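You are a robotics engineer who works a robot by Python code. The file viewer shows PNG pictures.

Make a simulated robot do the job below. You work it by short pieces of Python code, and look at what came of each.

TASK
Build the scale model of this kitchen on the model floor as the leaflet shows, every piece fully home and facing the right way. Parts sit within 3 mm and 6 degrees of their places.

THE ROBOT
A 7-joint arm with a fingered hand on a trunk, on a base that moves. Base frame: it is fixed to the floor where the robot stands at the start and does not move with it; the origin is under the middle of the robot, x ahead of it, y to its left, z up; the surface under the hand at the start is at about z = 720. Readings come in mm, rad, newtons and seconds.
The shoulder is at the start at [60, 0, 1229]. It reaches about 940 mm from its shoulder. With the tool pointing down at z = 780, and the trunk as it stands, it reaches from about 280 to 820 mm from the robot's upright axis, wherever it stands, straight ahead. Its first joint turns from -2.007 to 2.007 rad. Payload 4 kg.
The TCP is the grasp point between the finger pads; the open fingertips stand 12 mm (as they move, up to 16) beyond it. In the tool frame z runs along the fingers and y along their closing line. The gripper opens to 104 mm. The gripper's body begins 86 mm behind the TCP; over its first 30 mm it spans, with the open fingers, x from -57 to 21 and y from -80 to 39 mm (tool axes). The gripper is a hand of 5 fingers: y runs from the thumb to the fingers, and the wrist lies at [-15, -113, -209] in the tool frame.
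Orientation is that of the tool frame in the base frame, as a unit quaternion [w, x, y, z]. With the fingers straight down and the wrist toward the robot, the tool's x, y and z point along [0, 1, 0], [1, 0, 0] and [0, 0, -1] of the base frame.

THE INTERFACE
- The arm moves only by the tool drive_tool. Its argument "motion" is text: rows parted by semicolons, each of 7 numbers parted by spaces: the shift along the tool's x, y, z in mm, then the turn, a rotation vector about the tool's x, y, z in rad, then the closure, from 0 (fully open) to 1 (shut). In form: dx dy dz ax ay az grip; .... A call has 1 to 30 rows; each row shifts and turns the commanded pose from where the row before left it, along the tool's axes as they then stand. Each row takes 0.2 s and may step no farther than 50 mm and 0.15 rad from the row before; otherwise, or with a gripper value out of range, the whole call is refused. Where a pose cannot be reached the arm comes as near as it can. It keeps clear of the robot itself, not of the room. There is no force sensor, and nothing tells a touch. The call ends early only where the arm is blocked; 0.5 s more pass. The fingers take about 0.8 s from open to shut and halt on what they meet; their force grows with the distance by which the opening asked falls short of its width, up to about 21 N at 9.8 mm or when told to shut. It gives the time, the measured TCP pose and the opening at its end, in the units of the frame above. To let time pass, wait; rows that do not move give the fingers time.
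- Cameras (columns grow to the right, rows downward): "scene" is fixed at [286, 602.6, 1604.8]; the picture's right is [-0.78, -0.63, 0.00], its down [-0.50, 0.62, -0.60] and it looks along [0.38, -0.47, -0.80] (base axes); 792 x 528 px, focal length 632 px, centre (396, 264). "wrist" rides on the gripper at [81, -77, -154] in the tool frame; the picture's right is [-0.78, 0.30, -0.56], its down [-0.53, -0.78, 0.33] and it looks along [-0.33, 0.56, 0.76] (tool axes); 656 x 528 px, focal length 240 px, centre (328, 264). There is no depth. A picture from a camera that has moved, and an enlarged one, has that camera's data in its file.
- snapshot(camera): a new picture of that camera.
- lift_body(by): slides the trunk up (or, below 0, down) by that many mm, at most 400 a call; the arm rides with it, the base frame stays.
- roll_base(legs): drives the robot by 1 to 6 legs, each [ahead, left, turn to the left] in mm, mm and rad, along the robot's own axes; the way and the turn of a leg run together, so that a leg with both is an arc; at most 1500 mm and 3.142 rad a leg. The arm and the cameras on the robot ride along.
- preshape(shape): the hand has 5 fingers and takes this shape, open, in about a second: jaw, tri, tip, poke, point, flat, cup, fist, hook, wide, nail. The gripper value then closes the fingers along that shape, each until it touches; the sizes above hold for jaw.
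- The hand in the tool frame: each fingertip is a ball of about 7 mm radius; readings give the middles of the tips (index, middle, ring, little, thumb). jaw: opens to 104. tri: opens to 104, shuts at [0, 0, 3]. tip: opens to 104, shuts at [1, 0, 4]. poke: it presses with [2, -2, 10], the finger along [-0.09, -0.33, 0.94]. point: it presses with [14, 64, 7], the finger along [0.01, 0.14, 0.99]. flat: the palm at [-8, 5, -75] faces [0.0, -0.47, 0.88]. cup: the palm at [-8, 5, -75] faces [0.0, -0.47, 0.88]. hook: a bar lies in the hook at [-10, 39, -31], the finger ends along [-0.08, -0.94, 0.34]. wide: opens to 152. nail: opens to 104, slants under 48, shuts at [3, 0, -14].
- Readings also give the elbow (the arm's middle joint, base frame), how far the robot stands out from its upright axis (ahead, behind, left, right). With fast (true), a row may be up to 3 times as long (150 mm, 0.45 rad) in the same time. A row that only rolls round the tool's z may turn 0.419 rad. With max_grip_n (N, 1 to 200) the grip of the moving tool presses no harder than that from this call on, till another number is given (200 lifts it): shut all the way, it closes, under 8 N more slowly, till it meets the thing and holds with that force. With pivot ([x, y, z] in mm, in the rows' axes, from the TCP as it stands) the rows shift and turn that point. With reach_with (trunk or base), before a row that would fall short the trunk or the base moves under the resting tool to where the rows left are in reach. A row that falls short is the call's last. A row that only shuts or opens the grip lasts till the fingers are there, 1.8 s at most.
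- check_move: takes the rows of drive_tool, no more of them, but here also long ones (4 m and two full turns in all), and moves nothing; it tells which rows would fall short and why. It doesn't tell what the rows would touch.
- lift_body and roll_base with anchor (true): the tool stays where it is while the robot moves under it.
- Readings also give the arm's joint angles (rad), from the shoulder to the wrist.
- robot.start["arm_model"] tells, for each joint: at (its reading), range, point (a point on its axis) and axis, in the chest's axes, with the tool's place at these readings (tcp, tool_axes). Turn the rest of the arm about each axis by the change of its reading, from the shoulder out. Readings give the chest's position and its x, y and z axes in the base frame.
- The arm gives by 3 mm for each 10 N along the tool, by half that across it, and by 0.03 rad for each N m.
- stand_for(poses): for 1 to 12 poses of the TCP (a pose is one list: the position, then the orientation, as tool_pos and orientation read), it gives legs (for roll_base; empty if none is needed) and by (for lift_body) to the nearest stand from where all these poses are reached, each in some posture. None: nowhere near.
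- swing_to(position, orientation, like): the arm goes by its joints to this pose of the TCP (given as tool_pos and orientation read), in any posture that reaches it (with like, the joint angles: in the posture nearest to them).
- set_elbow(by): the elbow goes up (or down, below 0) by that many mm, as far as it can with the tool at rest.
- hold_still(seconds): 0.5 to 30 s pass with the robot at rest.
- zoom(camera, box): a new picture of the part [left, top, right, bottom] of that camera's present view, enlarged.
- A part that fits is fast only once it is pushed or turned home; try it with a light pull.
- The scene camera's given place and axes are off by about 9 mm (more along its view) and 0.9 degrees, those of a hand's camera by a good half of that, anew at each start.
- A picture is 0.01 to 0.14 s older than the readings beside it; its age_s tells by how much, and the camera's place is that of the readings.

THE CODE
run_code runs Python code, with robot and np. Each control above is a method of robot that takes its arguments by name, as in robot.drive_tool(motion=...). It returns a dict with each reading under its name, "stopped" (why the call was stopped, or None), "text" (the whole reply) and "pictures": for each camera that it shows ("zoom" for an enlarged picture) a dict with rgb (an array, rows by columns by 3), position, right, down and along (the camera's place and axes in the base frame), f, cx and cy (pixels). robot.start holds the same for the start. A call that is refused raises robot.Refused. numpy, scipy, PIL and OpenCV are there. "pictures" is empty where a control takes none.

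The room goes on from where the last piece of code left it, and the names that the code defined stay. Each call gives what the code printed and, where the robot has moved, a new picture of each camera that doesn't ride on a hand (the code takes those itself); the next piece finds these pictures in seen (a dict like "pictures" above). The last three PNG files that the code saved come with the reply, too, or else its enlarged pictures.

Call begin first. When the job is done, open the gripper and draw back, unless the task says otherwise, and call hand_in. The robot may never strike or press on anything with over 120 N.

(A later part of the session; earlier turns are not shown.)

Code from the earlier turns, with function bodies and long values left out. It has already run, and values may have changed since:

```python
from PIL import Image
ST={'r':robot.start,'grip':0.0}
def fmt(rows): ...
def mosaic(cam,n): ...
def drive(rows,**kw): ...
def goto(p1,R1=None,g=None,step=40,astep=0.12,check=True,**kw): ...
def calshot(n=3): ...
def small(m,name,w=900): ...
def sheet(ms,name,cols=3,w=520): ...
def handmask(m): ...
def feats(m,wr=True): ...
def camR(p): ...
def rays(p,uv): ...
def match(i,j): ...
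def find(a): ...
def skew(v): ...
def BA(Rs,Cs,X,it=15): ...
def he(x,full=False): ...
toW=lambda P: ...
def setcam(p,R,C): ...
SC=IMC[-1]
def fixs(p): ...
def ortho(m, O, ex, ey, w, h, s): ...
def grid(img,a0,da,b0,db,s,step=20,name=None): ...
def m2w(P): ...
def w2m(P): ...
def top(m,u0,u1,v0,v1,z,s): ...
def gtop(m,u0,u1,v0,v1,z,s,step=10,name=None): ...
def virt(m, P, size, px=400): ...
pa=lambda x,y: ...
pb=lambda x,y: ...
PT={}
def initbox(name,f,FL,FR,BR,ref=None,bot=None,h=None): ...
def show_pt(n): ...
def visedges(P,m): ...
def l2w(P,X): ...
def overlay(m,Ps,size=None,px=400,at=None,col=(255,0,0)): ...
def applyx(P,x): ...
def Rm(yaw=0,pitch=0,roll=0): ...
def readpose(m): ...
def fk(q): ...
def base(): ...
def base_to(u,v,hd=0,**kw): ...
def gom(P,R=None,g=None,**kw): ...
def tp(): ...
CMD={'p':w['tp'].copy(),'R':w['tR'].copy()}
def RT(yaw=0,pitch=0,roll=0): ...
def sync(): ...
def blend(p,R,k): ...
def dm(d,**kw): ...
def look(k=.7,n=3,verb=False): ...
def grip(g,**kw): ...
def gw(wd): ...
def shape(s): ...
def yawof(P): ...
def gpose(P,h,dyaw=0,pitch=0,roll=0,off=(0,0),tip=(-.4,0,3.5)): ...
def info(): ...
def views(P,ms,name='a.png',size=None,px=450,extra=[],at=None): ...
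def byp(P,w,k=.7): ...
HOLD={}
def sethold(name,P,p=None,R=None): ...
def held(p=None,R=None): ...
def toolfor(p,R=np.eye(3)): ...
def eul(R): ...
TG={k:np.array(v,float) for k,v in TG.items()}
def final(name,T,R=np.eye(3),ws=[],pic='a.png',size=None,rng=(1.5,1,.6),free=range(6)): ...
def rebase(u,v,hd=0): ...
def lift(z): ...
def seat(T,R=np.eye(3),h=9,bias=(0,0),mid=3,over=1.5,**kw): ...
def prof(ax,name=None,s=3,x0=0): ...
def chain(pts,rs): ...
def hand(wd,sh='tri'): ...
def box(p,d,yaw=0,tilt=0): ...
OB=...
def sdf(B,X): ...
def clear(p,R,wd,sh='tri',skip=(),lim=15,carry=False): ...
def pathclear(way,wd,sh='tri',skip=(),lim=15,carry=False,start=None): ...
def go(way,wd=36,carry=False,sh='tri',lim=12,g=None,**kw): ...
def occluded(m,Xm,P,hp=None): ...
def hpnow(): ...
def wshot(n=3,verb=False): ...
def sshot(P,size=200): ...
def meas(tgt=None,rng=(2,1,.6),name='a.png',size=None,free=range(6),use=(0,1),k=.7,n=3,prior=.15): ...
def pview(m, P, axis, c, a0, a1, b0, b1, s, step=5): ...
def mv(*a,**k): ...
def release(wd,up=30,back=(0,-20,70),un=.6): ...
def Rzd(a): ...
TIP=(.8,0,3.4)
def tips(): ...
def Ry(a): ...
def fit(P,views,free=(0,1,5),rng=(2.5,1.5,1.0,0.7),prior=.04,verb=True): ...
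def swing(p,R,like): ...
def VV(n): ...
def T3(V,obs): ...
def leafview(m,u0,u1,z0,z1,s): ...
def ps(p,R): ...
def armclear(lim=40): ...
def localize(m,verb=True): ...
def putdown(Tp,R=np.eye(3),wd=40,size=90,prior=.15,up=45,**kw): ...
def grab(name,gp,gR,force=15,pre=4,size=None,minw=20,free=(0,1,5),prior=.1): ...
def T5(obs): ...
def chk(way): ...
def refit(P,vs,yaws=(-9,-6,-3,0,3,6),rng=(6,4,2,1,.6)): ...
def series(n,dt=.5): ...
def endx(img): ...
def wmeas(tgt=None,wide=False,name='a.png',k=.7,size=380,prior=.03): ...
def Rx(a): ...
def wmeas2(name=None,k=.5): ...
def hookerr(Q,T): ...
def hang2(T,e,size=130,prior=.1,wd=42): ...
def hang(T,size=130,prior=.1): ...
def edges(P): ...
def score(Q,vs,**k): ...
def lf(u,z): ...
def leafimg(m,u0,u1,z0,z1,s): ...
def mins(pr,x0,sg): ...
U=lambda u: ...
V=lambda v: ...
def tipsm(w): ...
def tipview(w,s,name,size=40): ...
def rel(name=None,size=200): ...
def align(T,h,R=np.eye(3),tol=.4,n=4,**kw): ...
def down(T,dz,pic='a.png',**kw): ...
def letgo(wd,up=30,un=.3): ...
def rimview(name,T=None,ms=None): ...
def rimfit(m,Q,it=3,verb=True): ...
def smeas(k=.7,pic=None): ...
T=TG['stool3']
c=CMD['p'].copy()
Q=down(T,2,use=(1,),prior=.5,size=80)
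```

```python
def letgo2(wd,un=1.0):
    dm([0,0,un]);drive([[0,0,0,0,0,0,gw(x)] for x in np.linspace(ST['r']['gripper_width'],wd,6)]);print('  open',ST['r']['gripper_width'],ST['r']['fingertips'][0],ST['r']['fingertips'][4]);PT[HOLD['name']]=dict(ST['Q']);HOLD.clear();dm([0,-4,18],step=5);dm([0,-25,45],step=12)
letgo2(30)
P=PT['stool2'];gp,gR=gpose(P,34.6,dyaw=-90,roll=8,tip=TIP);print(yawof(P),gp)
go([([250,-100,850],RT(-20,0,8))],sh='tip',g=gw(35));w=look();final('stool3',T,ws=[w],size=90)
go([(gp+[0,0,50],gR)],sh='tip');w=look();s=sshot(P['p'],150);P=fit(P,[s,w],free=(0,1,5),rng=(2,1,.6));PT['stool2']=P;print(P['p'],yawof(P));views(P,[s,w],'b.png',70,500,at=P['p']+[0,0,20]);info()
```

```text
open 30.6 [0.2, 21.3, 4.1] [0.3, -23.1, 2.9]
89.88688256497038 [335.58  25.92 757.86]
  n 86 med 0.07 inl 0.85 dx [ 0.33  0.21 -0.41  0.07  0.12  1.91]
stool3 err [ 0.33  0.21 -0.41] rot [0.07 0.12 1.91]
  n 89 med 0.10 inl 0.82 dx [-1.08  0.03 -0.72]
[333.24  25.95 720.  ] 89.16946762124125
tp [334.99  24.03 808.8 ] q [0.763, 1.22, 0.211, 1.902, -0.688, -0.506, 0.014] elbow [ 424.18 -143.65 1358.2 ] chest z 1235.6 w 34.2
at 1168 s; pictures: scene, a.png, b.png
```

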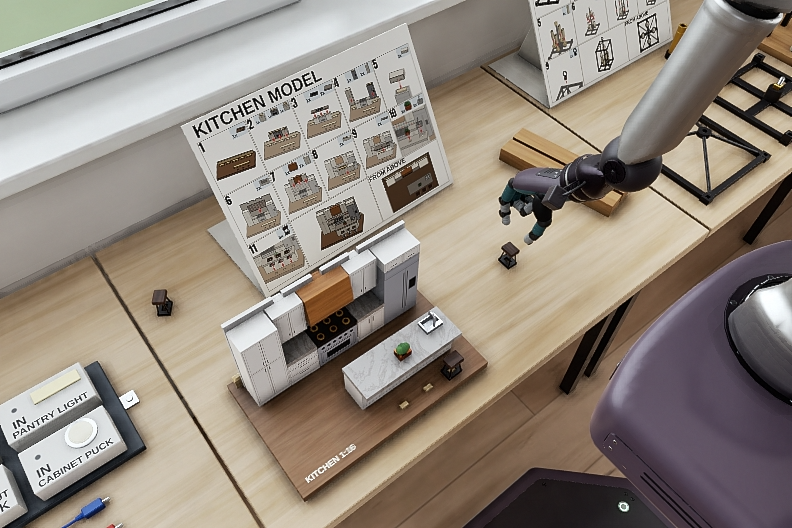

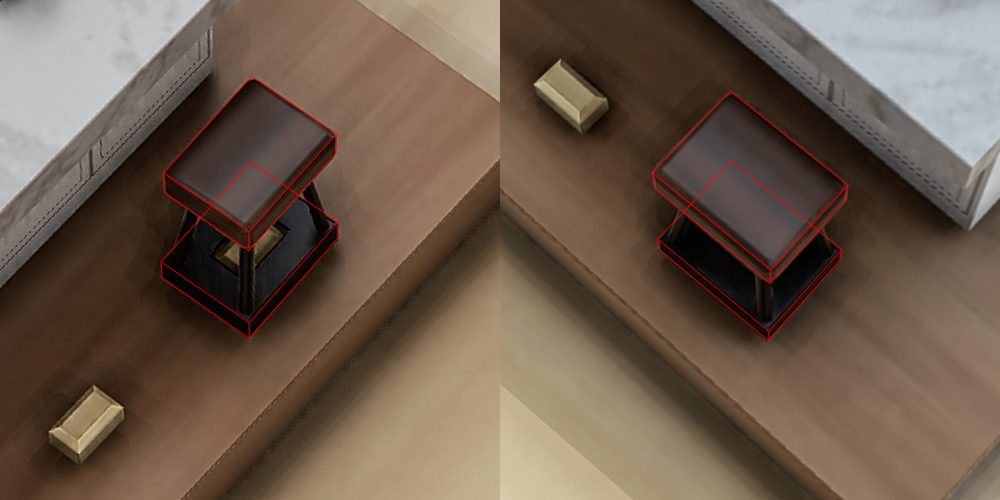

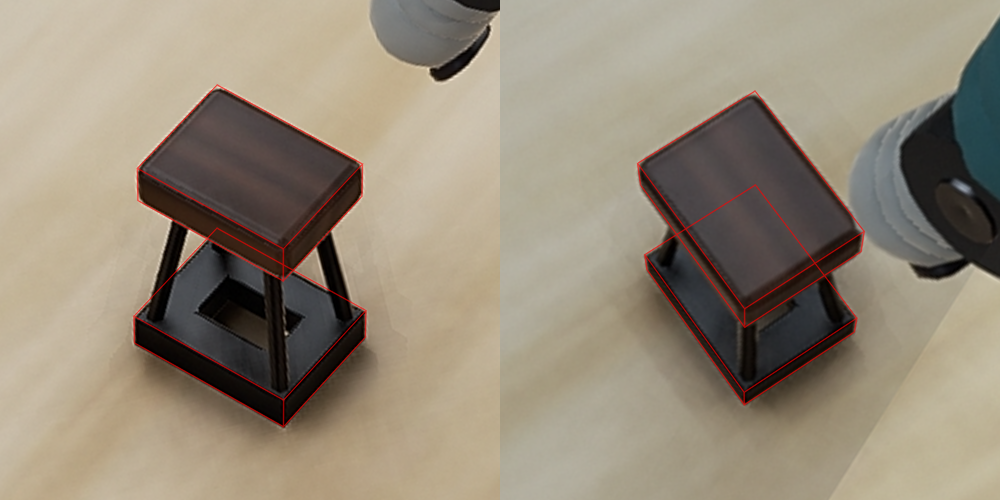

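```python
gp,gR=gpose(P,35.0,dyaw=-90,roll=8,tip=TIP);grab('stool2',gp,gR,force=6,size=90,minw=12,prior=.2)
dm([0,0,8],step=3);dm([0,0,22],step=8);Q=meas(size=80,name=None,prior=.15);tips()
T=TG['stool2'];mv(*toolfor([300,-30,765],Rzd(45)),step=10,astep=.08);mv(*toolfor([240,-84,785]),step=10,astep=.08);Q=meas(size=80,name='b.png',prior=.15);tips();info()
```

```text
n 39 med 0.07 inl 0.82 dx [-0.04  0.03]
  off [-0.39 -0.51  3.47]
  width 20.1 [[-0.6, 16.4, 3.9], [-8.7, -3.6, -52.7], [0.3, -20.0, 3.0]]
  n 35 med 0.05 inl 0.83 dx [-0.34  0.28  0.17]
  tips in part [[16.7, -1.8, 34.6], [-19.7, -0.7, 35.8]]
  n 75 med 0.08 inl 0.96 dx [ 0.23 -0.08  0.16  0.11 -0.39  0.58]
  part [332.8   26.35 749.28] rot [-0.22 -0.4  89.92] 
  tips in part [[16.8, -2.0, 34.4], [-19.5, -0.5, 35.6]]
  n 45 med 0.09 inl 0.76 dx [ 0.84  0.13 -2.51  0.21  0.48 -1.5 ]
  part [240.95 -84.17 782.29] rot [ 0.19  0.58 -1.23] 
  tips in part [[15.8, -1.6, 37.0], [-20.6, -0.8, 37.3]]
tp [240.92 -85.66 822.7 ] q [0.332, 1.335, 0.536, 2.149, 1.213, -1.239, 0.358] elbow [ 309.1   -60.46 1319.5 ] chest z 1235.9 w 20.1
at 1180 s; pictures: scene, a.png, b.png
```

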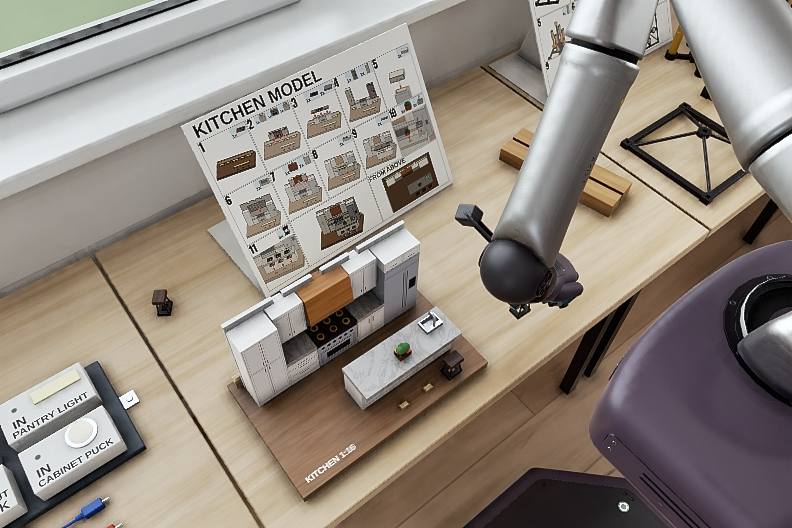

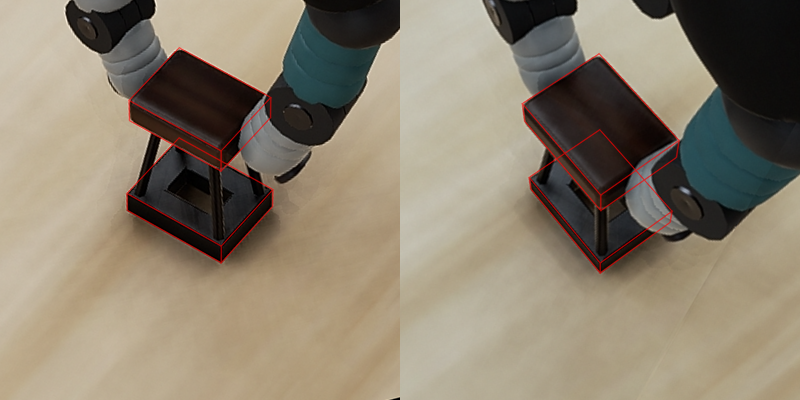

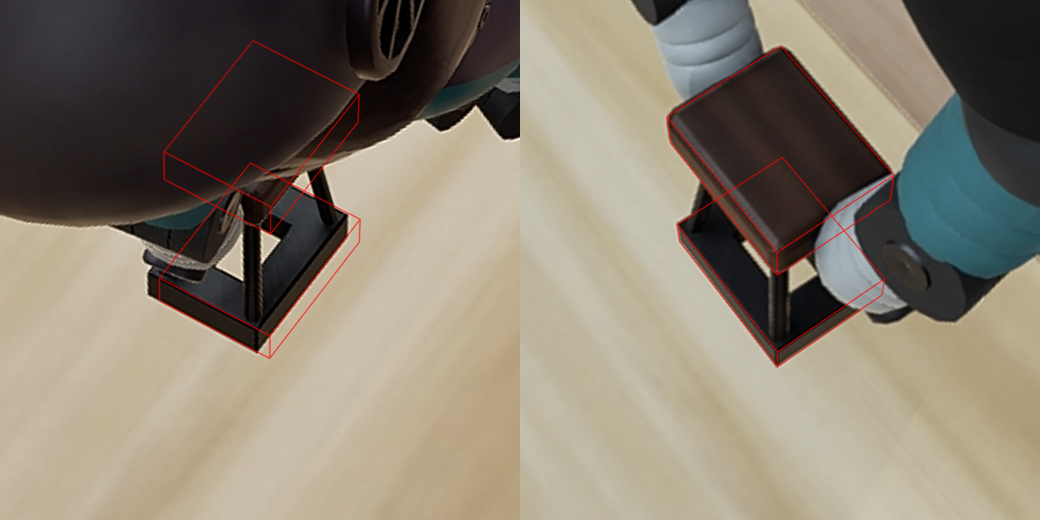

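```python
HOLD.update(ST['hold_prev']);Q=meas(size=80,name='b.png',prior=.4,k=0);tips()
way=[toolfor([160,-86,785]),toolfor(T+[0,-4,47]),toolfor(T+[0,-3,15]),toolfor(T)];pathclear(way,22,'tip',lim=14,carry=True);print(clear(*way[-1],29,'tip',lim=14))
```

```text
n 45 med 0.15 inl 0.67 dx [-0.02  0.73  0.16 -0.02  0.01 -0.43]
  part [240.12 -83.57 784.96] rot [-0.04  0.11 -0.16] 
  tips in part [[16.9, -2.6, 34.2], [-19.4, -1.1, 34.8]]
  leg 1 [(9.3, 'stool3', 'HELD'), (10.7, 'itop', 'HELD')]
  leg 2 [(10.3, 'itop', 'HELD'), (11.5, 'stool3', 'index')]
  leg 3 [(0.0, 'floor', 'HELD'), (3.8, 'stool3', 'index'), (10.3, 'itop', 'HELD')]
[(0.9, 'stool3', 'index'), (10.7, 'itop', 'thumb')]
at 1180 s; pictures: b.png
```

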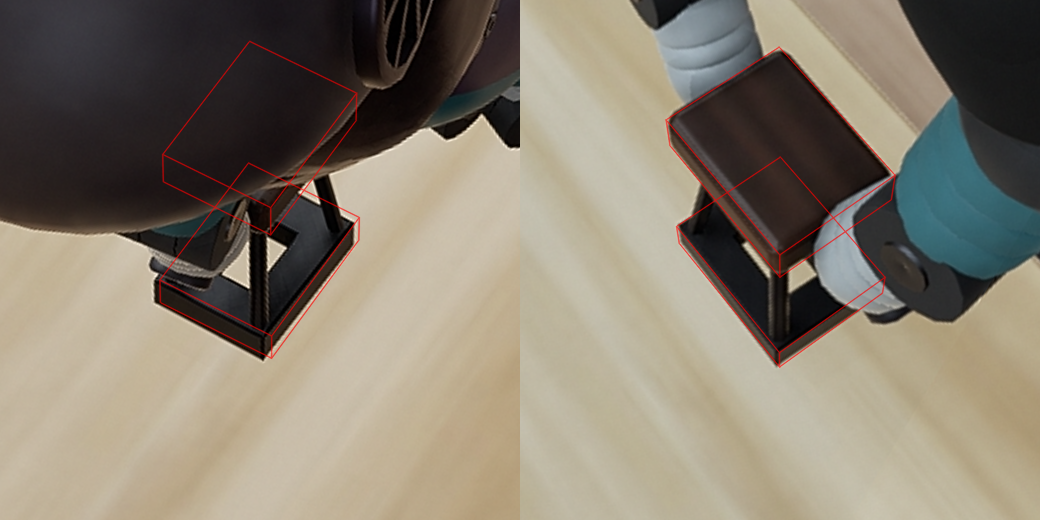

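```python
mv(*toolfor([400,-50,760]),step=15);Q=meas(size=80,name='a.png',prior=.12,rng=(2.5,1.5,1,.6));tips()
Q1=fit(Q,[ST['s']],free=range(6),prior=.15,rng=(1,.6));print(Q1['p'],eul(Q1['R']))
```

```text
n 65 med 0.11 inl 0.82 dx [-0.32  0.08  1.42 -0.34 -0.75 -0.38]
  part [399.78 -49.07 759.41] rot [-0.41 -0.62 -0.51] 
  tips in part [[17.6, -2.8, 32.6], [-18.6, -1.0, 34.4]]
  n 31 med 0.07 inl 0.87 dx [ 0.64 -0.02  0.24  0.14  0.92  0.02]
[400.37 -49.08 759.65] [-0.27  0.31 -0.48]
at 1183 s; pictures: scene, a.png
```

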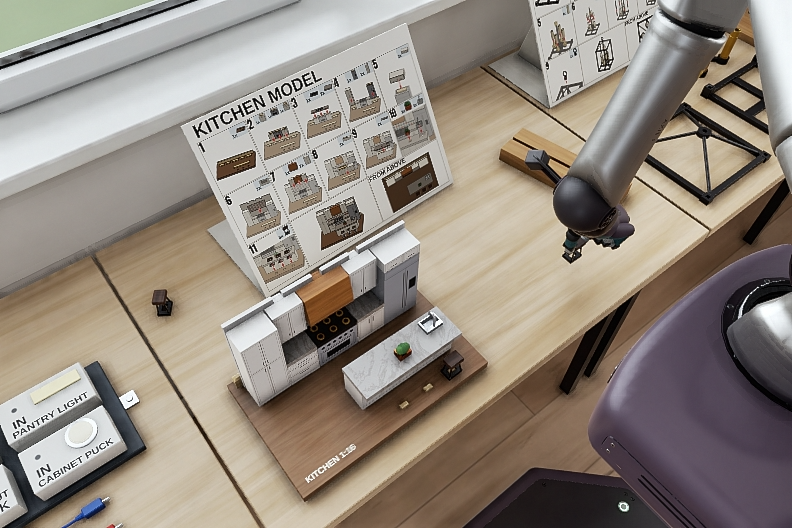

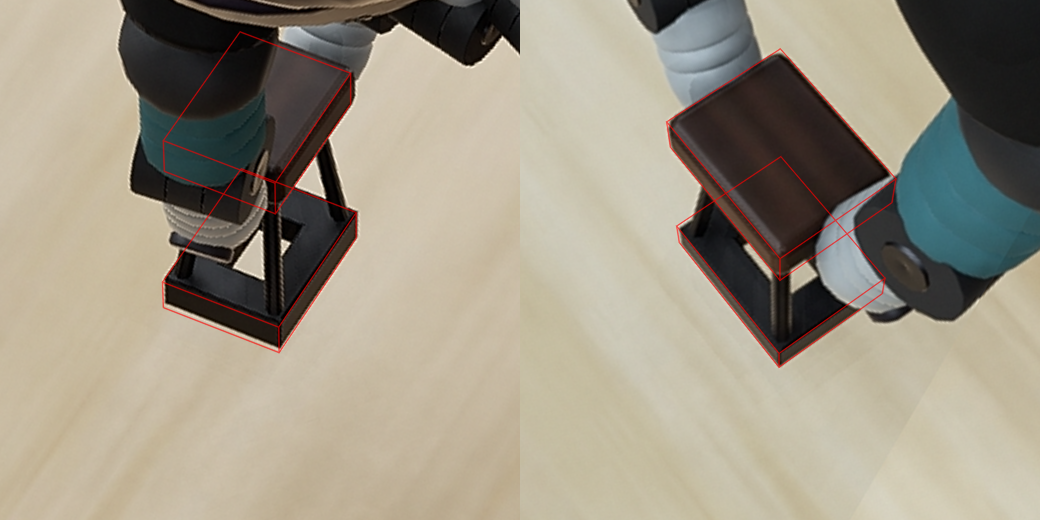

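```python
HOLD.update(ST['hold_prev'])
mv(*toolfor([300,-80,787]),step=15);mv(*toolfor([170,-86,787]),step=15);Q=meas(name=None,use=(1,),prior=.4);tips()
mv(*toolfor(T+[0,-5,49]),step=12);Q=meas(T,name=None,use=(1,),prior=.4)
mv(*toolfor(T+[0,-6,18]),step=6);Q=meas(T,use=(1,),prior=.3,size=90);tips();info()
```

```text
n 35 med 0.09 inl 0.89 dx [-0.06 -0.49  0.09 -0.21  0.02  0.19]
  part [171.09 -87.13 787.66] rot [-0.24 -0.03  0.07] 
  tips in part [[16.9, -2.3, 34.1], [-18.7, -1.9, 35.0]]
  n 34 med 0.06 inl 0.91 dx [-0.01  0.04  0.05 -0.01  0.    0.15]
  part [ 65.49 -87.56 786.55] rot [-0.32 -0.01  0.26] err [ 0.22 -7.23 48.55]
  n 32 med 0.06 inl 1.00 dx [ 0.02 -0.05  0.09 -0.16 -0.03  0.18]
  part [ 63.02 -84.54 757.31] rot [ 0.07 -0.18  0.4 ] err [-2.25 -4.21 19.31]
  tips in part [[16.9, -2.5, 34.0], [-18.7, -1.9, 34.9]]
tp [ 62.88 -87.74 795.4 ] q [-0.072, 1.522, 0.752, 1.852, 1.494, -1.421, 0.424] elbow [ 175.26  -32.25 1249.1 ] chest z 1233.1 w 19.8
at 1191 s; pictures: scene, a.png
```

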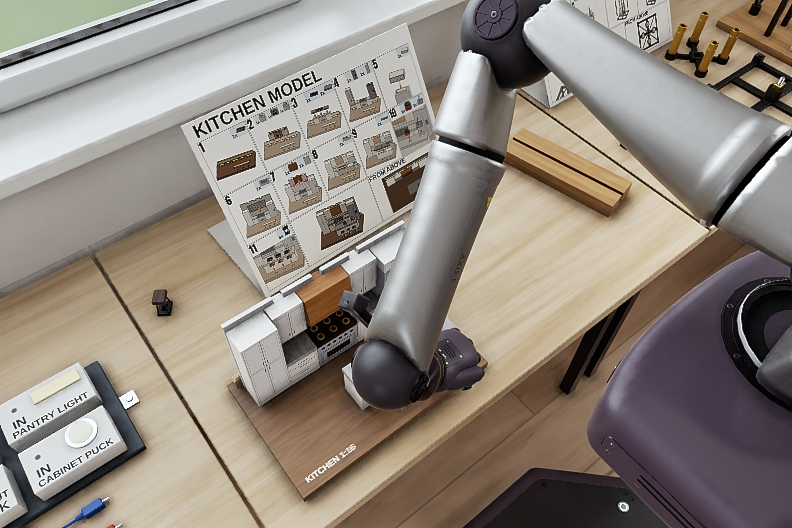

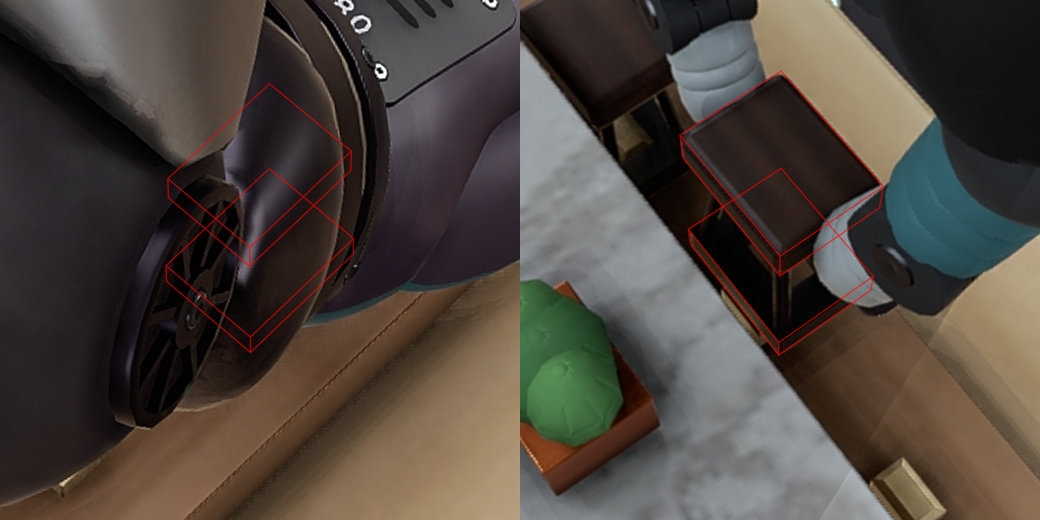

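```python
def stoolin(T):
    Q=align(T,7.5,use=(1,),prior=.6,tol=.55)
    for i in range(6):
        e=Q['p']-T
        if e[2]<.5: break
        dz=min(2.6,e[2]+.8);dm([-.5*e[0] if e[2]>3 else 0,-.5*e[1] if e[2]>3 else 0,-dz],step=1);c=CMD['p'].copy();Q=meas(T,k=0,name=None,use=(1,),prior=.6);lag=ST['w']['tp']-c;print('   lag',lag)
        if lag[2]>2.2 or np.abs(eul(Q['R'])).max()>3: break
    views(Q,[ST['w']],'a.png',90,600);tips();return Q
Q=stoolin(T)
```

```text
n 16 med 0.04 inl 0.94 dx [-0.08 -0.02 -0.01  0.02 -0.02 -0.03]
  part [ 66.   -79.58 743.89] rot [ 0.07 -0.16 -0.07] err [0.73 0.75 5.89]
  n 21 med 0.12 inl 0.86 dx [ 0.07  0.42 -0.11 -0.28  0.01 -0.09]
  part [ 65.21 -79.71 745.49] rot [-0.24 -0.12 -0.16] err [-0.06  0.62  7.49]
  n 22 med 0.14 inl 0.77 dx [ 0.09  0.38 -0.04 -0.2   0.14 -0.09]
  part [ 65.61 -79.76 744.71] rot [-0.29  0.31 -0.32] err [0.34 0.57 6.71]
  n 23 med 0.10 inl 0.96 dx [ 0.12 -0.5   0.28  0.31  0.06 -0.02]
  part [ 64.27 -80.78 746.57] rot [0.46 0.02 0.25] err [-1.   -0.45  8.57]
  n 20 med 0.09 inl 0.85 dx [-0.05 -0.09  0.11  0.03  0.09  0.04]
  part [ 64.85 -81.41 744.44] rot [0.58 0.11 0.17] err [-0.42 -1.08  6.44]
   lag [-0.2  -0.85  0.59]
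  n 21 med 0.13 inl 0.62 dx [-0.01  0.06  0.07 -0.04  0.06 -0.04]
  part [ 66.17 -80.89 742.03] rot [0.5  0.11 0.18] err [ 0.9  -0.56  4.03]
   lag [ 0.88 -0.9   0.71]
  n 21 med 0.05 inl 0.86 dx [ 0.11  0.2   0.   -0.06  0.04 -0.03]
  part [ 65.71 -80.59 738.81] rot [0.46 0.17 0.27] err [ 0.44 -0.26  0.81]
   lag [ 0.78 -1.08  0.09]
  n 18 med 0.20 inl 0.50 dx [-0.08 -0.42  0.1   0.2  -0.03 -0.02]
  part [ 66.64 -80.66 738.06] rot [0.72 0.12 0.13] err [ 1.37 -0.33  0.06]
   lag [ 1.77 -0.78  0.85]
  tips in part [[17.1, -1.5, 33.7], [-18.9, -0.8, 34.7]]
at 1197 s; pictures: scene, a.png
```

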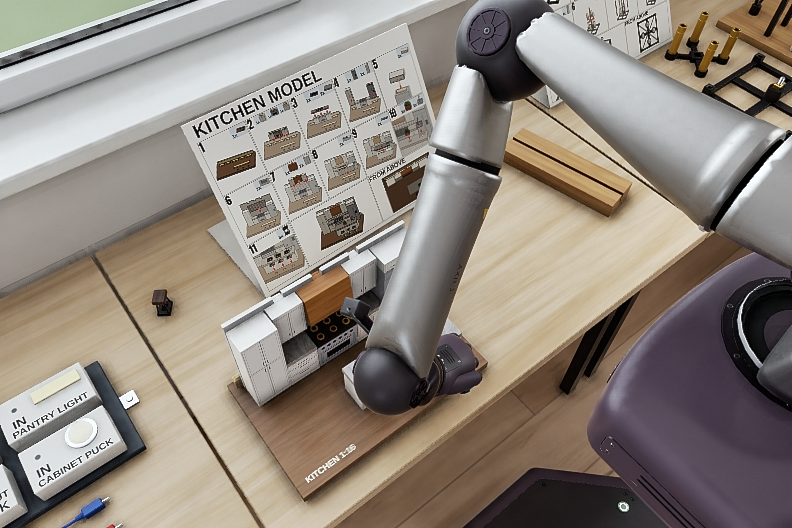

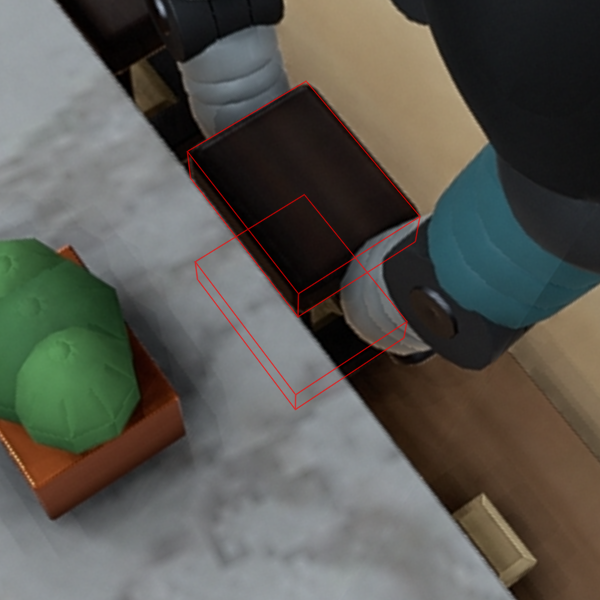

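```python
dm([-.6,0,0]);letgo2(27,un=.5)
go([([170,-110,880],RT(-10,0,0))],sh='tip',g=gw(35));w=look();final('stool2',T,ws=[w],size=130);final('stool3',TG['stool3'],ws=[w],pic=None);info()
```

```text
open 28.3 [-0.5, 20.5, 3.3] [0.1, -21.3, 2.4]
  n 83 med 0.11 inl 0.84 dx [ 0.18 -0.42  0.49  0.22 -0.2  -0.15]
stool2 err [ 0.19 -0.41  0.49] rot [ 0.22 -0.2  -0.15]
  n 87 med 0.10 inl 0.76 dx [ 0.09 -0.29  1.1   0.2  -0.78  1.1 ]
stool3 err [ 0.13 -0.28  1.11] rot [ 0.2  -0.78  1.1 ]
tp [ 169.74 -109.95  879.6 ] q [0.14, 1.091, 0.279, 2.522, 0.33, -1.147, -0.159] elbow [ 241.01  -72.47 1395.6 ] chest z 1230.7 w 34.3
at 1206 s; pictures: scene, a.png
```

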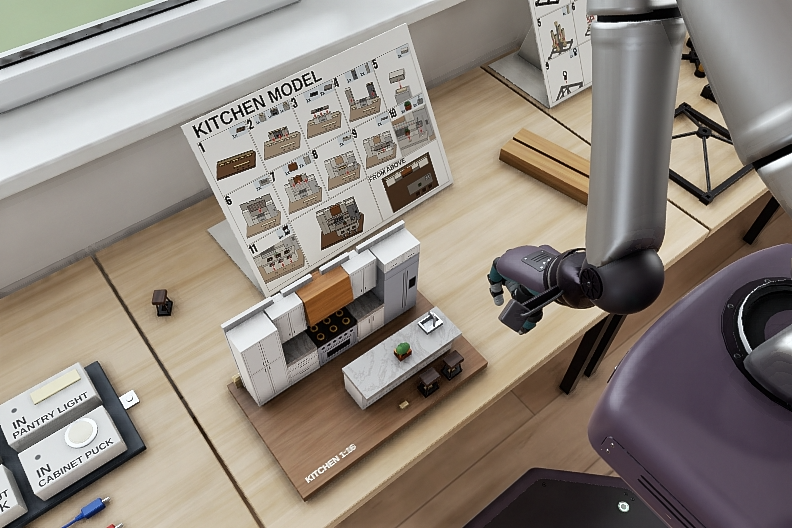

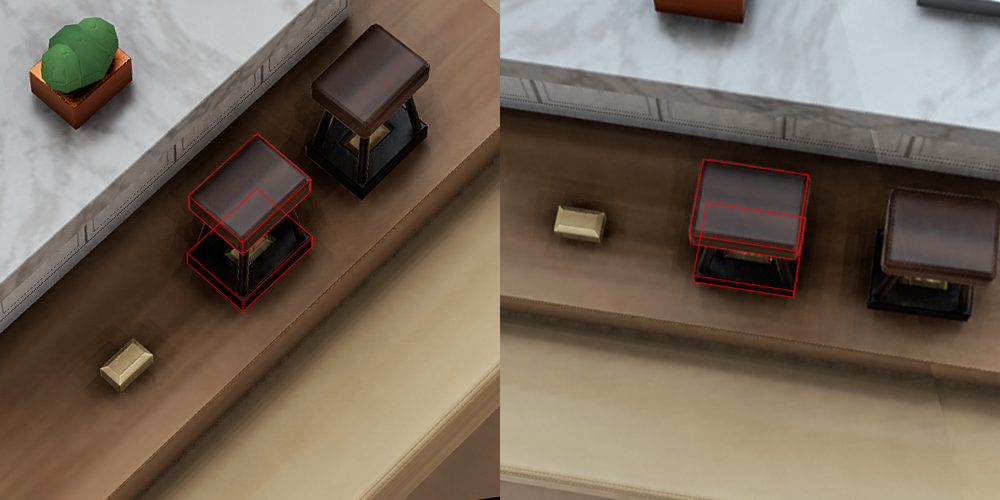

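```python
gtop(SC,-420,-100,-140,360,720,2,20,'a.png')
mv([170,-130,980],RT(0,0,0));rebase(-150,-430);info()
P=PT['stool1'];gp,gR=gpose(P,35,dyaw=-90,roll=8,tip=TIP);print(clear(gp,gR,36,'tip',skip=('stool1',),lim=50))
lift(1170);way=[([-240,0,960],RT(-20,0,4)),([-225,250,900],gR),(gp+[0,0,50],gR)];chk(way+[(gp,gR)]);pathclear(way,36,'tip',lim=40)
```

```text
Traceback (most recent call last):
  File "code182", line 2, in <module>
    mv([170,-130,980],RT(0,0,0));rebase(-150,-430);info()
    ~~^^^^^^^^^^^^^^^^^^^^^^^^^^
  File "code57", line 7, in mv
    r=_mv(*a,**k)
  File "code23", line 13, in mv
    if not t.startswith('every row'): raise RuntimeError(t)
                                      ^^^^^^^^^^^^^^^^^^^^^
RuntimeError: would fall short: row 3, 4 (row 3: joint 4 at its end (1 is at the shoulder); short by 16.0 mm and 0.017 rad; the last pose is in reach with the trunk moved by -150.0 mm; with reach_with the robot looks for a place from which the rows are in reach)
fingertips at the last pose, as now bent (base frame): [[460.0, 127.0, 976.0], [430.0, 125.0, 1027.0], [424.0, 110.0, 1036.0], [419.0, 99.0, 1042.0], [411.0, 139.0, 977.0]]
at 1206 s; pictures: scene, a.png
```

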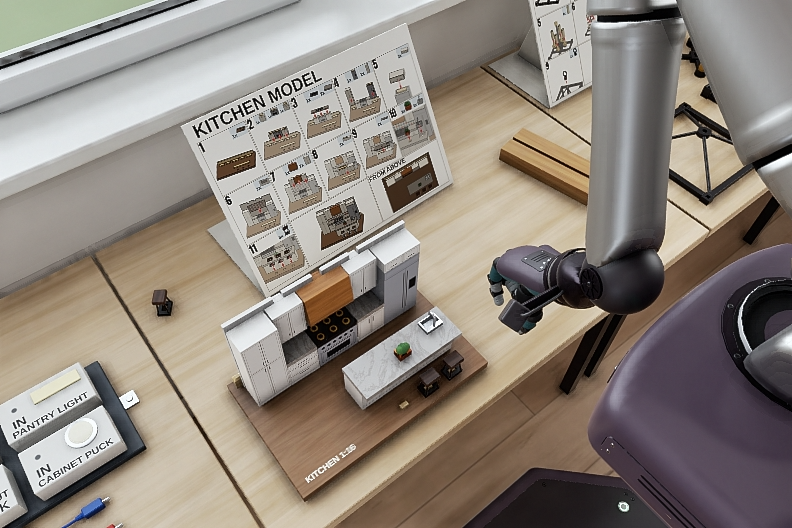

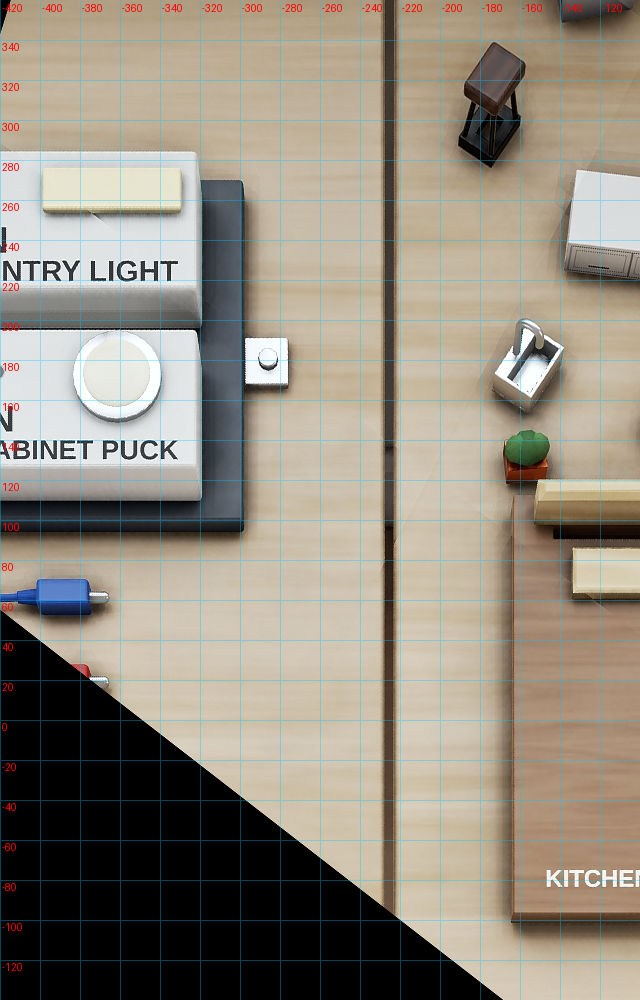

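```python
mv([170,-60,950],RT(0,0,0));rebase(-150,-430);info()
OB['gadget']=box([-420,185,720],[245,180,50]);OB['button']=box([-287,178,720],[24,26,22])
P=PT['stool1'];gp,gR=gpose(P,35,dyaw=-90,roll=8,tip=TIP);print(clear(gp,gR,36,'tip',skip=('stool1',),lim=50))
lift(1170);way=[([-250,0,960],RT(-20,0,4)),([-235,250,920],gR),(gp+[0,0,50],gR)];chk(way+[(gp,gR)]);pathclear(way,36,'tip',lim=40);info();Image.new('RGB',(8,8)).save('a.png')
```

```text
base [-151.4 -428.9    0.1]
tp [-182.43  -48.83  950.  ] q [0.23, 0.688, 0.288, 2.503, 0.222, -0.696, -0.281] elbow [-104.81 -152.75 1502.9 ] chest z 1231.4 w 34.3
[(27.3, 'table', 'index')]
5 every row is in reach

tp [-182.53  -48.85  950.3 ] q [0.236, 0.384, 0.309, 2.539, 0.297, -0.435, -0.293] elbow [-124.89 -242.52 1498.  ] chest z 1172.4 w 34.3
at 1212 s; pictures: scene, a.png
```

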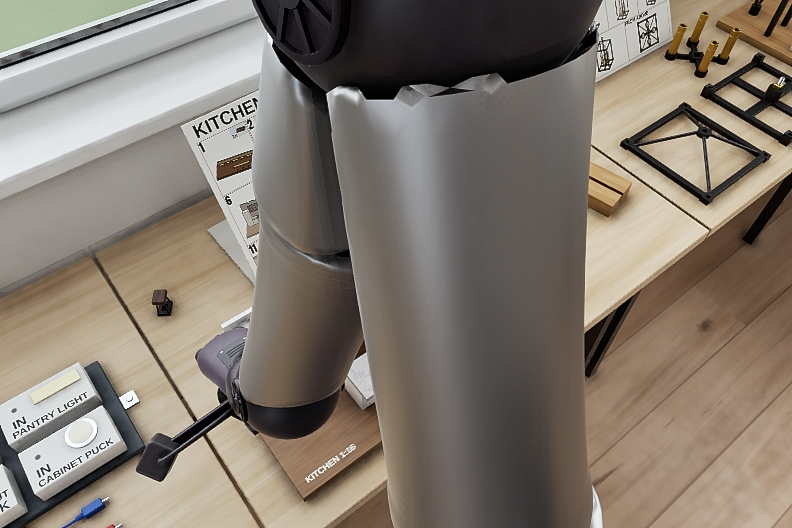

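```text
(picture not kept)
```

```python
for p,R in way: mv(p,R);info();armclear(60)
w=look();s=sshot(P['p'],150);P=fit(P,[s,w,SC],free=(0,1,5),rng=(2,1,.6));PT['stool1']=P;print(P['p'],yawof(P));views(P,[s,w],'b.png',70,500,at=P['p']+[0,0,20])
```

```text
tp [-251.99    1.58  956.8 ] q [-0.255, 0.435, 0.157, 2.332, 1.218, -0.468, -0.546] elbow [-187.23 -228.64 1491.2 ] chest z 1172.4 w 34.3
  forearm []
tp [-234.7   246.06  919.3 ] q [-0.096, 0.911, 0.159, 1.513, 1.819, -0.475, -1.187] elbow [-182.22  -96.32 1388.2 ] chest z 1172.8 w 34.3
  forearm []
tp [-174.05  290.84  808.2 ] q [-0.03, 1.222, 0.079, 1.262, 1.679, -0.34, -1.115] elbow [-166.47  -42.07 1291.3 ] chest z 1172.8 w 34.3
  forearm []
  n 134 med 0.11 inl 0.73 dx [ 0.01  0.39 -0.07]
[-175.33  292.57  720.  ] 55.99833730847336
at 1217 s; pictures: scene, b.png
```

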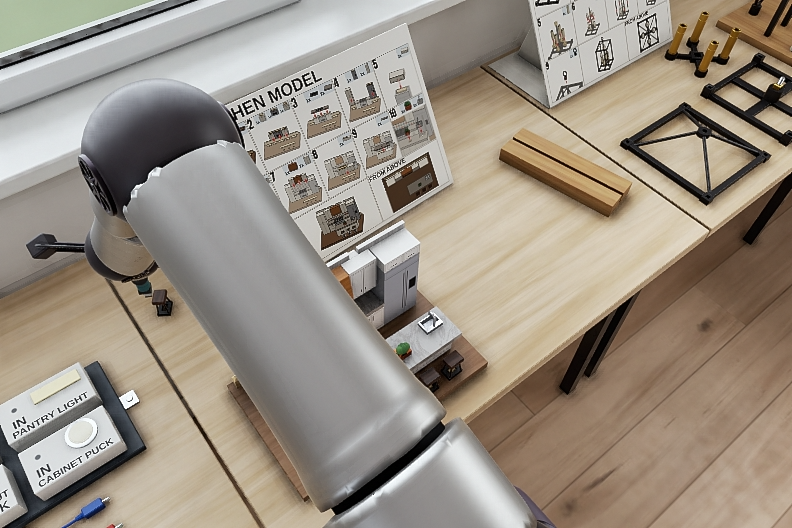

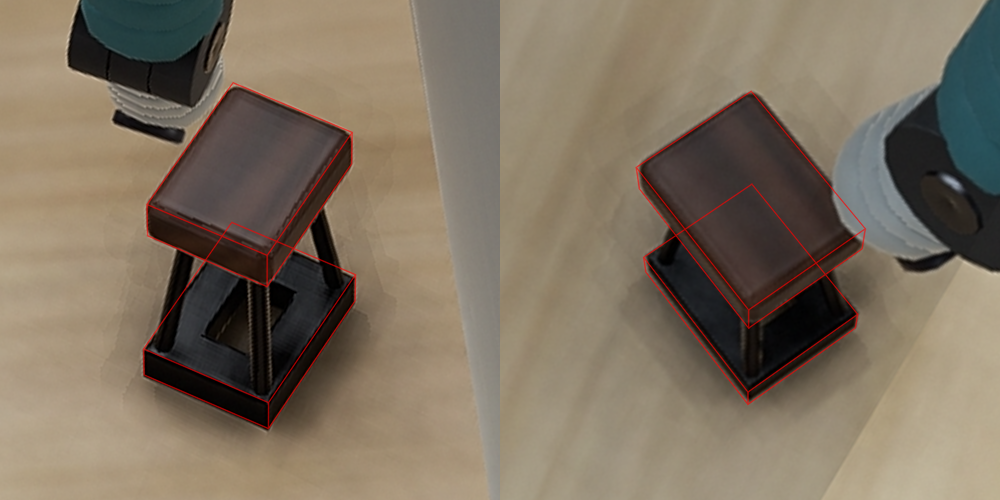

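```python
gp,gR=gpose(P,34.8,dyaw=-90,roll=8,tip=TIP);grab('stool1',gp,gR,force=6,size=90,minw=12,prior=.2);armclear(80)
dm([0,0,8],step=3);dm([0,0,22],step=8);Q=meas(size=80,name='b.png',prior=.2);tips();H1=dict(HOLD)
T=TG['stool1'];way=[toolfor([-225,270,765],Rzd(20)),toolfor([-235,200,765]),toolfor([-235,-40,765]),toolfor([-170,-70,765]),toolfor([-60,-86,760]),toolfor(T+[0,-6,18])]
pathclear(way,22,'tip',lim=30,carry=True);chk(way)
```

```text
n 39 med 0.10 inl 0.82 dx [ 0.32 -0.43]
  off [-0.49  0.49  4.1 ]
  width 20.9 [[-0.2, 17.6, 3.3], [-7.6, -3.6, -54.1], [-0.4, -20.4, 3.1]]
  n 35 med 0.12 inl 0.94 dx [ 1.18 -0.73 -0.4 ]
  tips in part [[17.7, 0.4, 37.4], [-20.3, 0.1, 37.6]]
  forearm [(70, 'wall')]
  n 56 med 0.09 inl 0.89 dx [-0.1  -0.22  0.89 -0.01 -0.43  0.62]
  part [-175.5   292.19  748.99] rot [-0.67 -0.63 56.2 ] 
  tips in part [[18.1, 0.1, 36.5], [-19.9, 0.1, 36.8]]
  leg 0 [(28.6, 'table', 'HELD')]
  leg 3 [(27.0, 'floor', 'HELD')]
  leg 4 [(15.8, 'itop', 'index'), (22.0, 'floor', 'HELD')]
  leg 5 [(13.0, 'itop', 'HELD'), (13.7, 'stool2', 'index'), (18.0, 'floor', 'HELD'), (27.0, 'island', 'HELD')]
8 every row is in reach
at 1223 s; pictures: scene, a.png, b.png
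```

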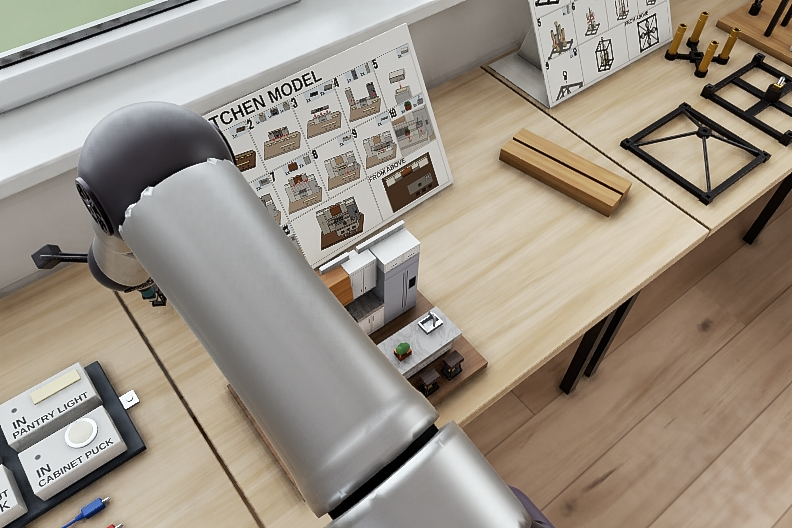

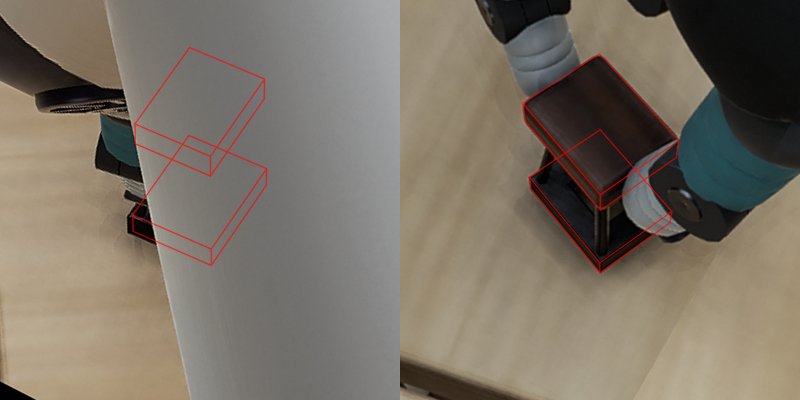

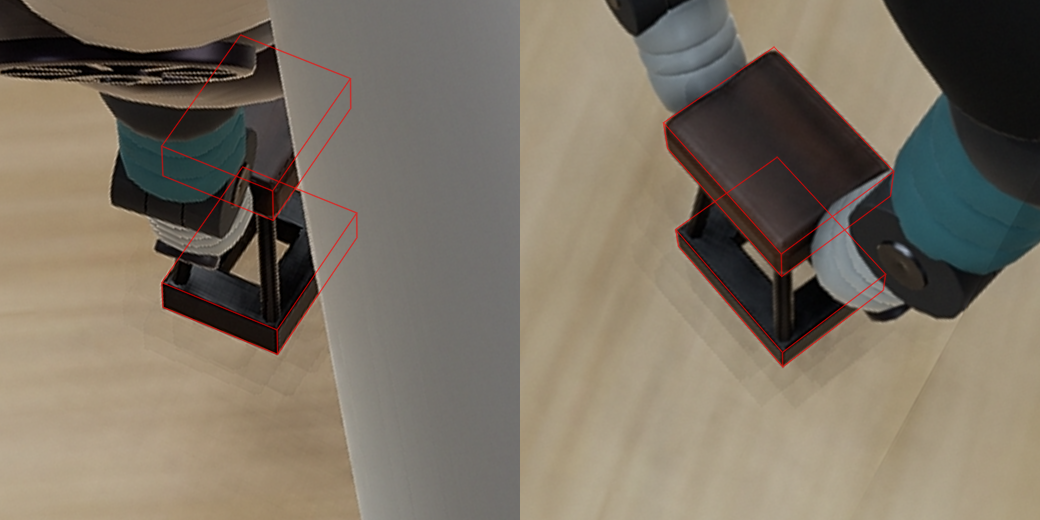

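```python
Q=ST['Q'];Rq=Rzd(yawof(Q));Tp=np.r_[Q['p'][:2],720]
mv(*toolfor(Tp+[0,0,4],Rq),step=8);Q=meas(Tp,name=None,use=(1,),prior=.4);dm([0,0,-(Q['p']-Tp)[2]-.3],step=1.5);Q=meas(Tp,k=0,name=None,use=(1,),prior=.4)
drive([[0,0,0,0,0,0,gw(x)] for x in np.linspace(21,32,5)]);HOLD.clear();P=dict(Q);P['p']=np.r_[Q['p'][:2],720];P['R']=Rzd(yawof(Q))
w=look(.8);P=fit(P,[w],free=(0,1,5),prior=.1);PT['stool1']=P;gp,gR=gpose(P,34.3,dyaw=-90,roll=8,tip=TIP);mv(gp,gR);w=look(.7);mv(gp,gR);grip(1,max_grip_n=6)
w=wshot();Q=fit(P,[w],free=(0,1,5),prior=.2);sethold('stool1',Q,w['tp'],w['tR']);HOLD['minw']=12;tips()
dm([0,0,8],step=3);dm([0,0,27],step=8);Q=meas(size=80,name='b.png',prior=.25);tips();H1=dict(HOLD)
```

```text
n 34 med 0.07 inl 0.88 dx [-0.01 -0.05  0.   -0.05  0.04 -0.05]
  part [-174.28  292.27  725.59] rot [ 0.17 -0.05 56.07] err [1.22 0.08 5.59]
  n 35 med 0.05 inl 0.91 dx [ 0.12 -0.12  0.02 -0.27  0.01 -0.01]
  part [-173.78  292.8   719.67] rot [-0.12  0.03 56.05] err [ 1.72  0.6  -0.33]
  n 39 med 0.10 inl 0.95 dx [ 0.74  0.17 -0.69]
  width 19.8 [[-0.4, 16.4, 3.7], [-7.7, -3.3, -52.7], [0.4, -20.1, 3.5]]
  n 34 med 0.14 inl 0.76 dx [-1.78  0.03  0.4 ]
  tips in part [[17.6, -2.2, 33.0], [-18.9, -1.1, 33.2]]
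  n 49 med 0.10 inl 0.88 dx [-0.05 -0.23  0.34 -0.77 -0.12  0.03]
  part [-174.    291.5   755.68] rot [-0.76  0.37 55.79] 
  tips in part [[17.5, -2.4, 32.9], [-18.9, -1.2, 32.6]]
at 1233 s; pictures: scene, b.png
```

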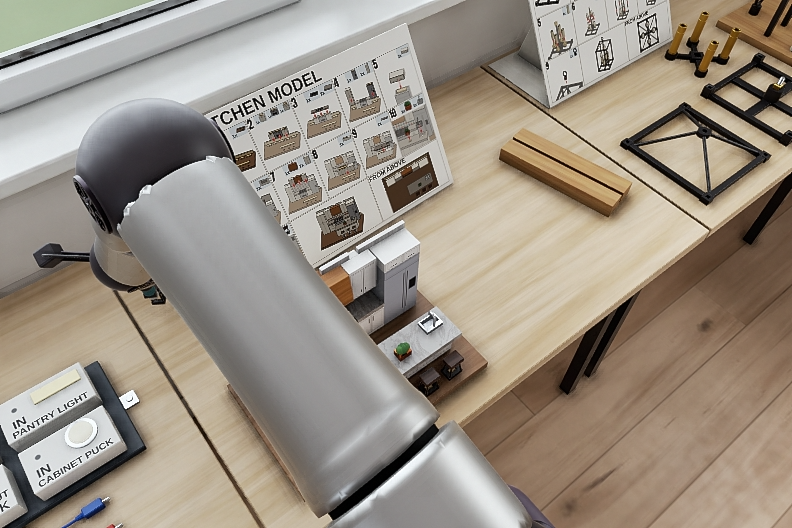

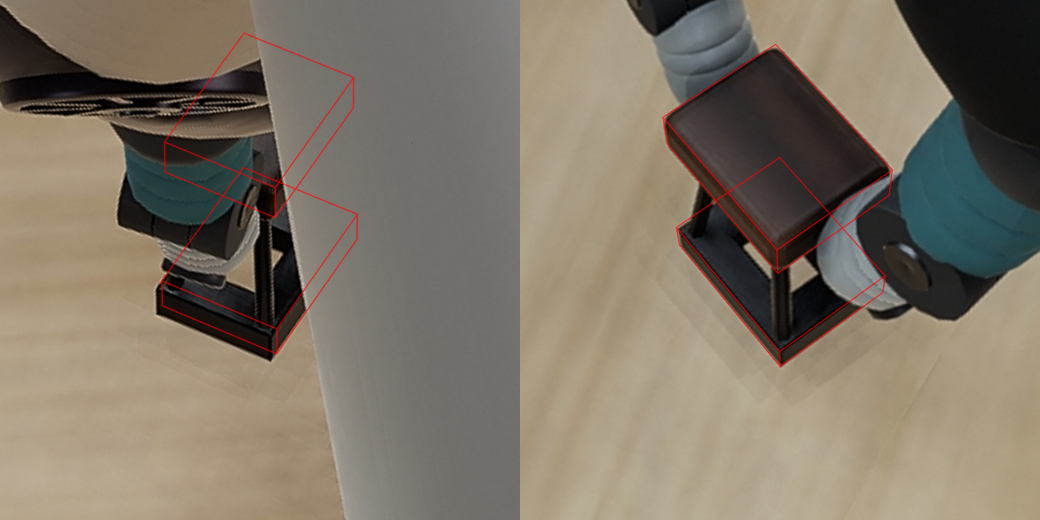

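```python
way=[toolfor([-225,270,765],Rzd(20)),toolfor([-235,200,765]),toolfor([-235,80,765]),toolfor([-235,-40,765]),toolfor([-170,-70,765])]
for p,R in way: mv(p,R,step=15,astep=.07);info();armclear(70)
Q=meas(size=80,name='b.png',prior=.25);tips()
```

```text
tp [-222.65  265.97  801.2 ] q [-0.206, 1.316, 0.143, 1.072, 2.037, -0.904, -0.834] elbow [-222.01  -37.55 1259.6 ] chest z 1170.5 w 19.8
  forearm []
tp [-234.99  199.79  800.7 ] q [-0.272, 1.278, 0.145, 1.176, 2.176, -1.075, -0.529] elbow [-245.3  -46.3 1273.6] chest z 1171.8 w 19.8
  forearm []
tp [-235.1    79.05  802.  ] q [-0.36, 1.103, 0.115, 1.644, 2.114, -0.922, -0.22] elbow [-263.82  -76.83 1328.2 ] chest z 1171.3 w 19.8
  forearm []
tp [-233.85  -41.77  801.6 ] q [-0.504, 1.023, 0.103, 1.993, 2.039, -0.805, 0.119] elbow [-299.67 -108.89 1353.7 ] chest z 1170.0 w 19.8
  forearm []
tp [-170.44  -72.37  801.6 ] q [-0.501, 1.014, -0.021, 2.162, 1.85, -0.642, 0.286] elbow [-295.13 -112.73 1355.5 ] chest z 1170.4 w 19.8
  forearm []
  n 34 med 0.07 inl 0.94 dx [-0.14  0.28  0.08 -0.21  0.18 -0.34]
  part [-171.93  -70.08  765.71] rot [-0.25  0.43 -0.23] 
  tips in part [[17.6, -2.6, 32.8], [-18.7, -1.3, 32.8]]
at 1243 s; pictures: scene, b.png
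```

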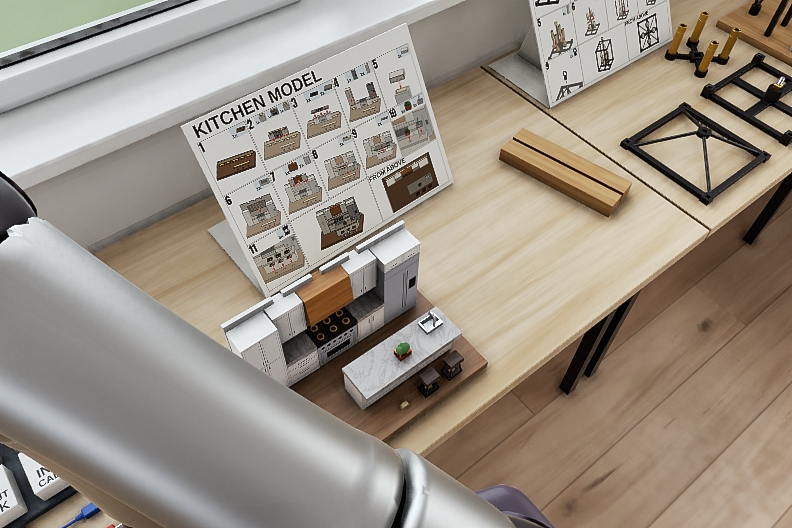

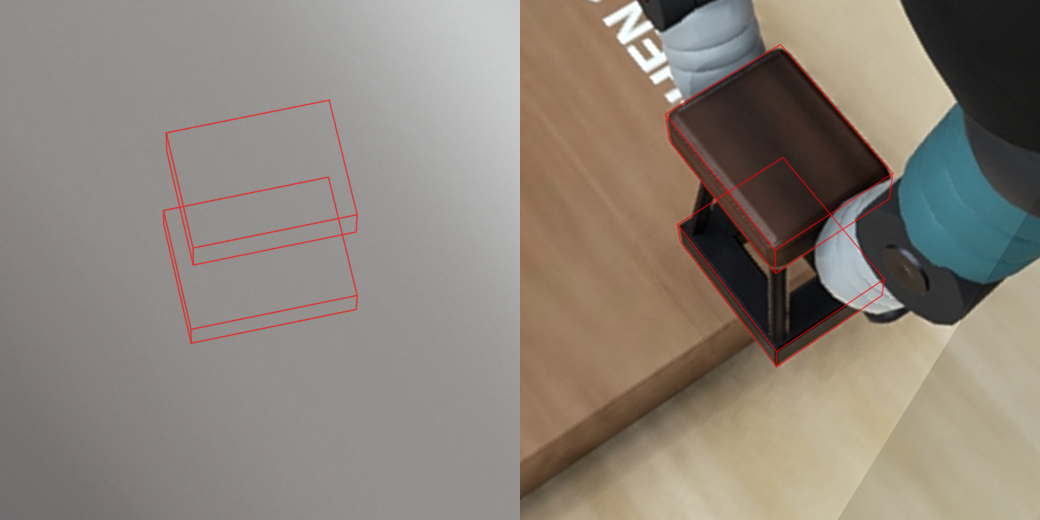

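```python
mv(*toolfor([-70,-87,760]),step=12);look();mv(*toolfor(T+[-4,-6,18]),step=10);Q=meas(T,use=(1,),prior=.3,size=90,name='b.png');tips();info();armclear()
Q=stoolin(T)
```

```text
n 32 med 0.09 inl 0.94 dx [-0.31  0.32  0.1   0.29 -0.09  1.  ]
  part [ 16.94 -85.88 757.74] rot [0.33 0.11 0.78] err [-3.33 -5.55 19.74]
  tips in part [[18.1, -1.6, 32.9], [-18.4, -2.3, 32.9]]
tp [ 18.29 -90.13 791.6 ] q [-0.115, 1.121, -0.309, 2.264, 0.857, -0.522, 0.819] elbow [-190.64  -58.65 1325.3 ] chest z 1170.1 w 20.5
  forearm []
  n 15 med 0.13 inl 0.73 dx [ 0.1   0.16  0.   -0.08 -0.01 -0.07]
  part [ 20.48 -80.18 746.24] rot [-0.13 -0.37  0.24] err [0.21 0.15 8.24]
  n 19 med 0.11 inl 0.74 dx [ 0.03 -0.44  0.09  0.29  0.01 -0.05]
  part [ 19.87 -79.63 743.42] rot [ 0.2  -0.34  0.28] err [-0.4   0.7   5.42]
   lag [-0.55  1.04 -0.08]
  n 14 med 0.09 inl 0.93 dx [-0.05  0.29 -0.1  -0.24 -0.07 -0.01]
  part [ 20.29 -79.14 740.72] rot [-0.09 -0.39  0.2 ] err [0.02 1.19 2.72]
   lag [-0.28  1.63 -0.09]
  n 15 med 0.14 inl 0.87 dx [ 0.03  0.19  0.02 -0.18 -0.04  0.06]
  part [ 19.93 -79.72 738.93] rot [-0.22 -0.48  0.26] err [-0.34  0.61  0.93]
   lag [-0.71  0.84  0.7 ]
  n 17 med 0.33 inl 0.47 dx [ 0.09 -0.1   0.11  0.05 -0.03 -0.01]
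  part [ 20.54 -79.83 738.26] rot [-0.18 -0.5   0.24] err [0.27 0.5  0.26]
   lag [-0.17  0.84  1.65]
  tips in part [[17.5, -2.8, 31.9], [-18.9, -2.0, 32.7]]
at 1253 s; pictures: scene, b.png, a.png
```

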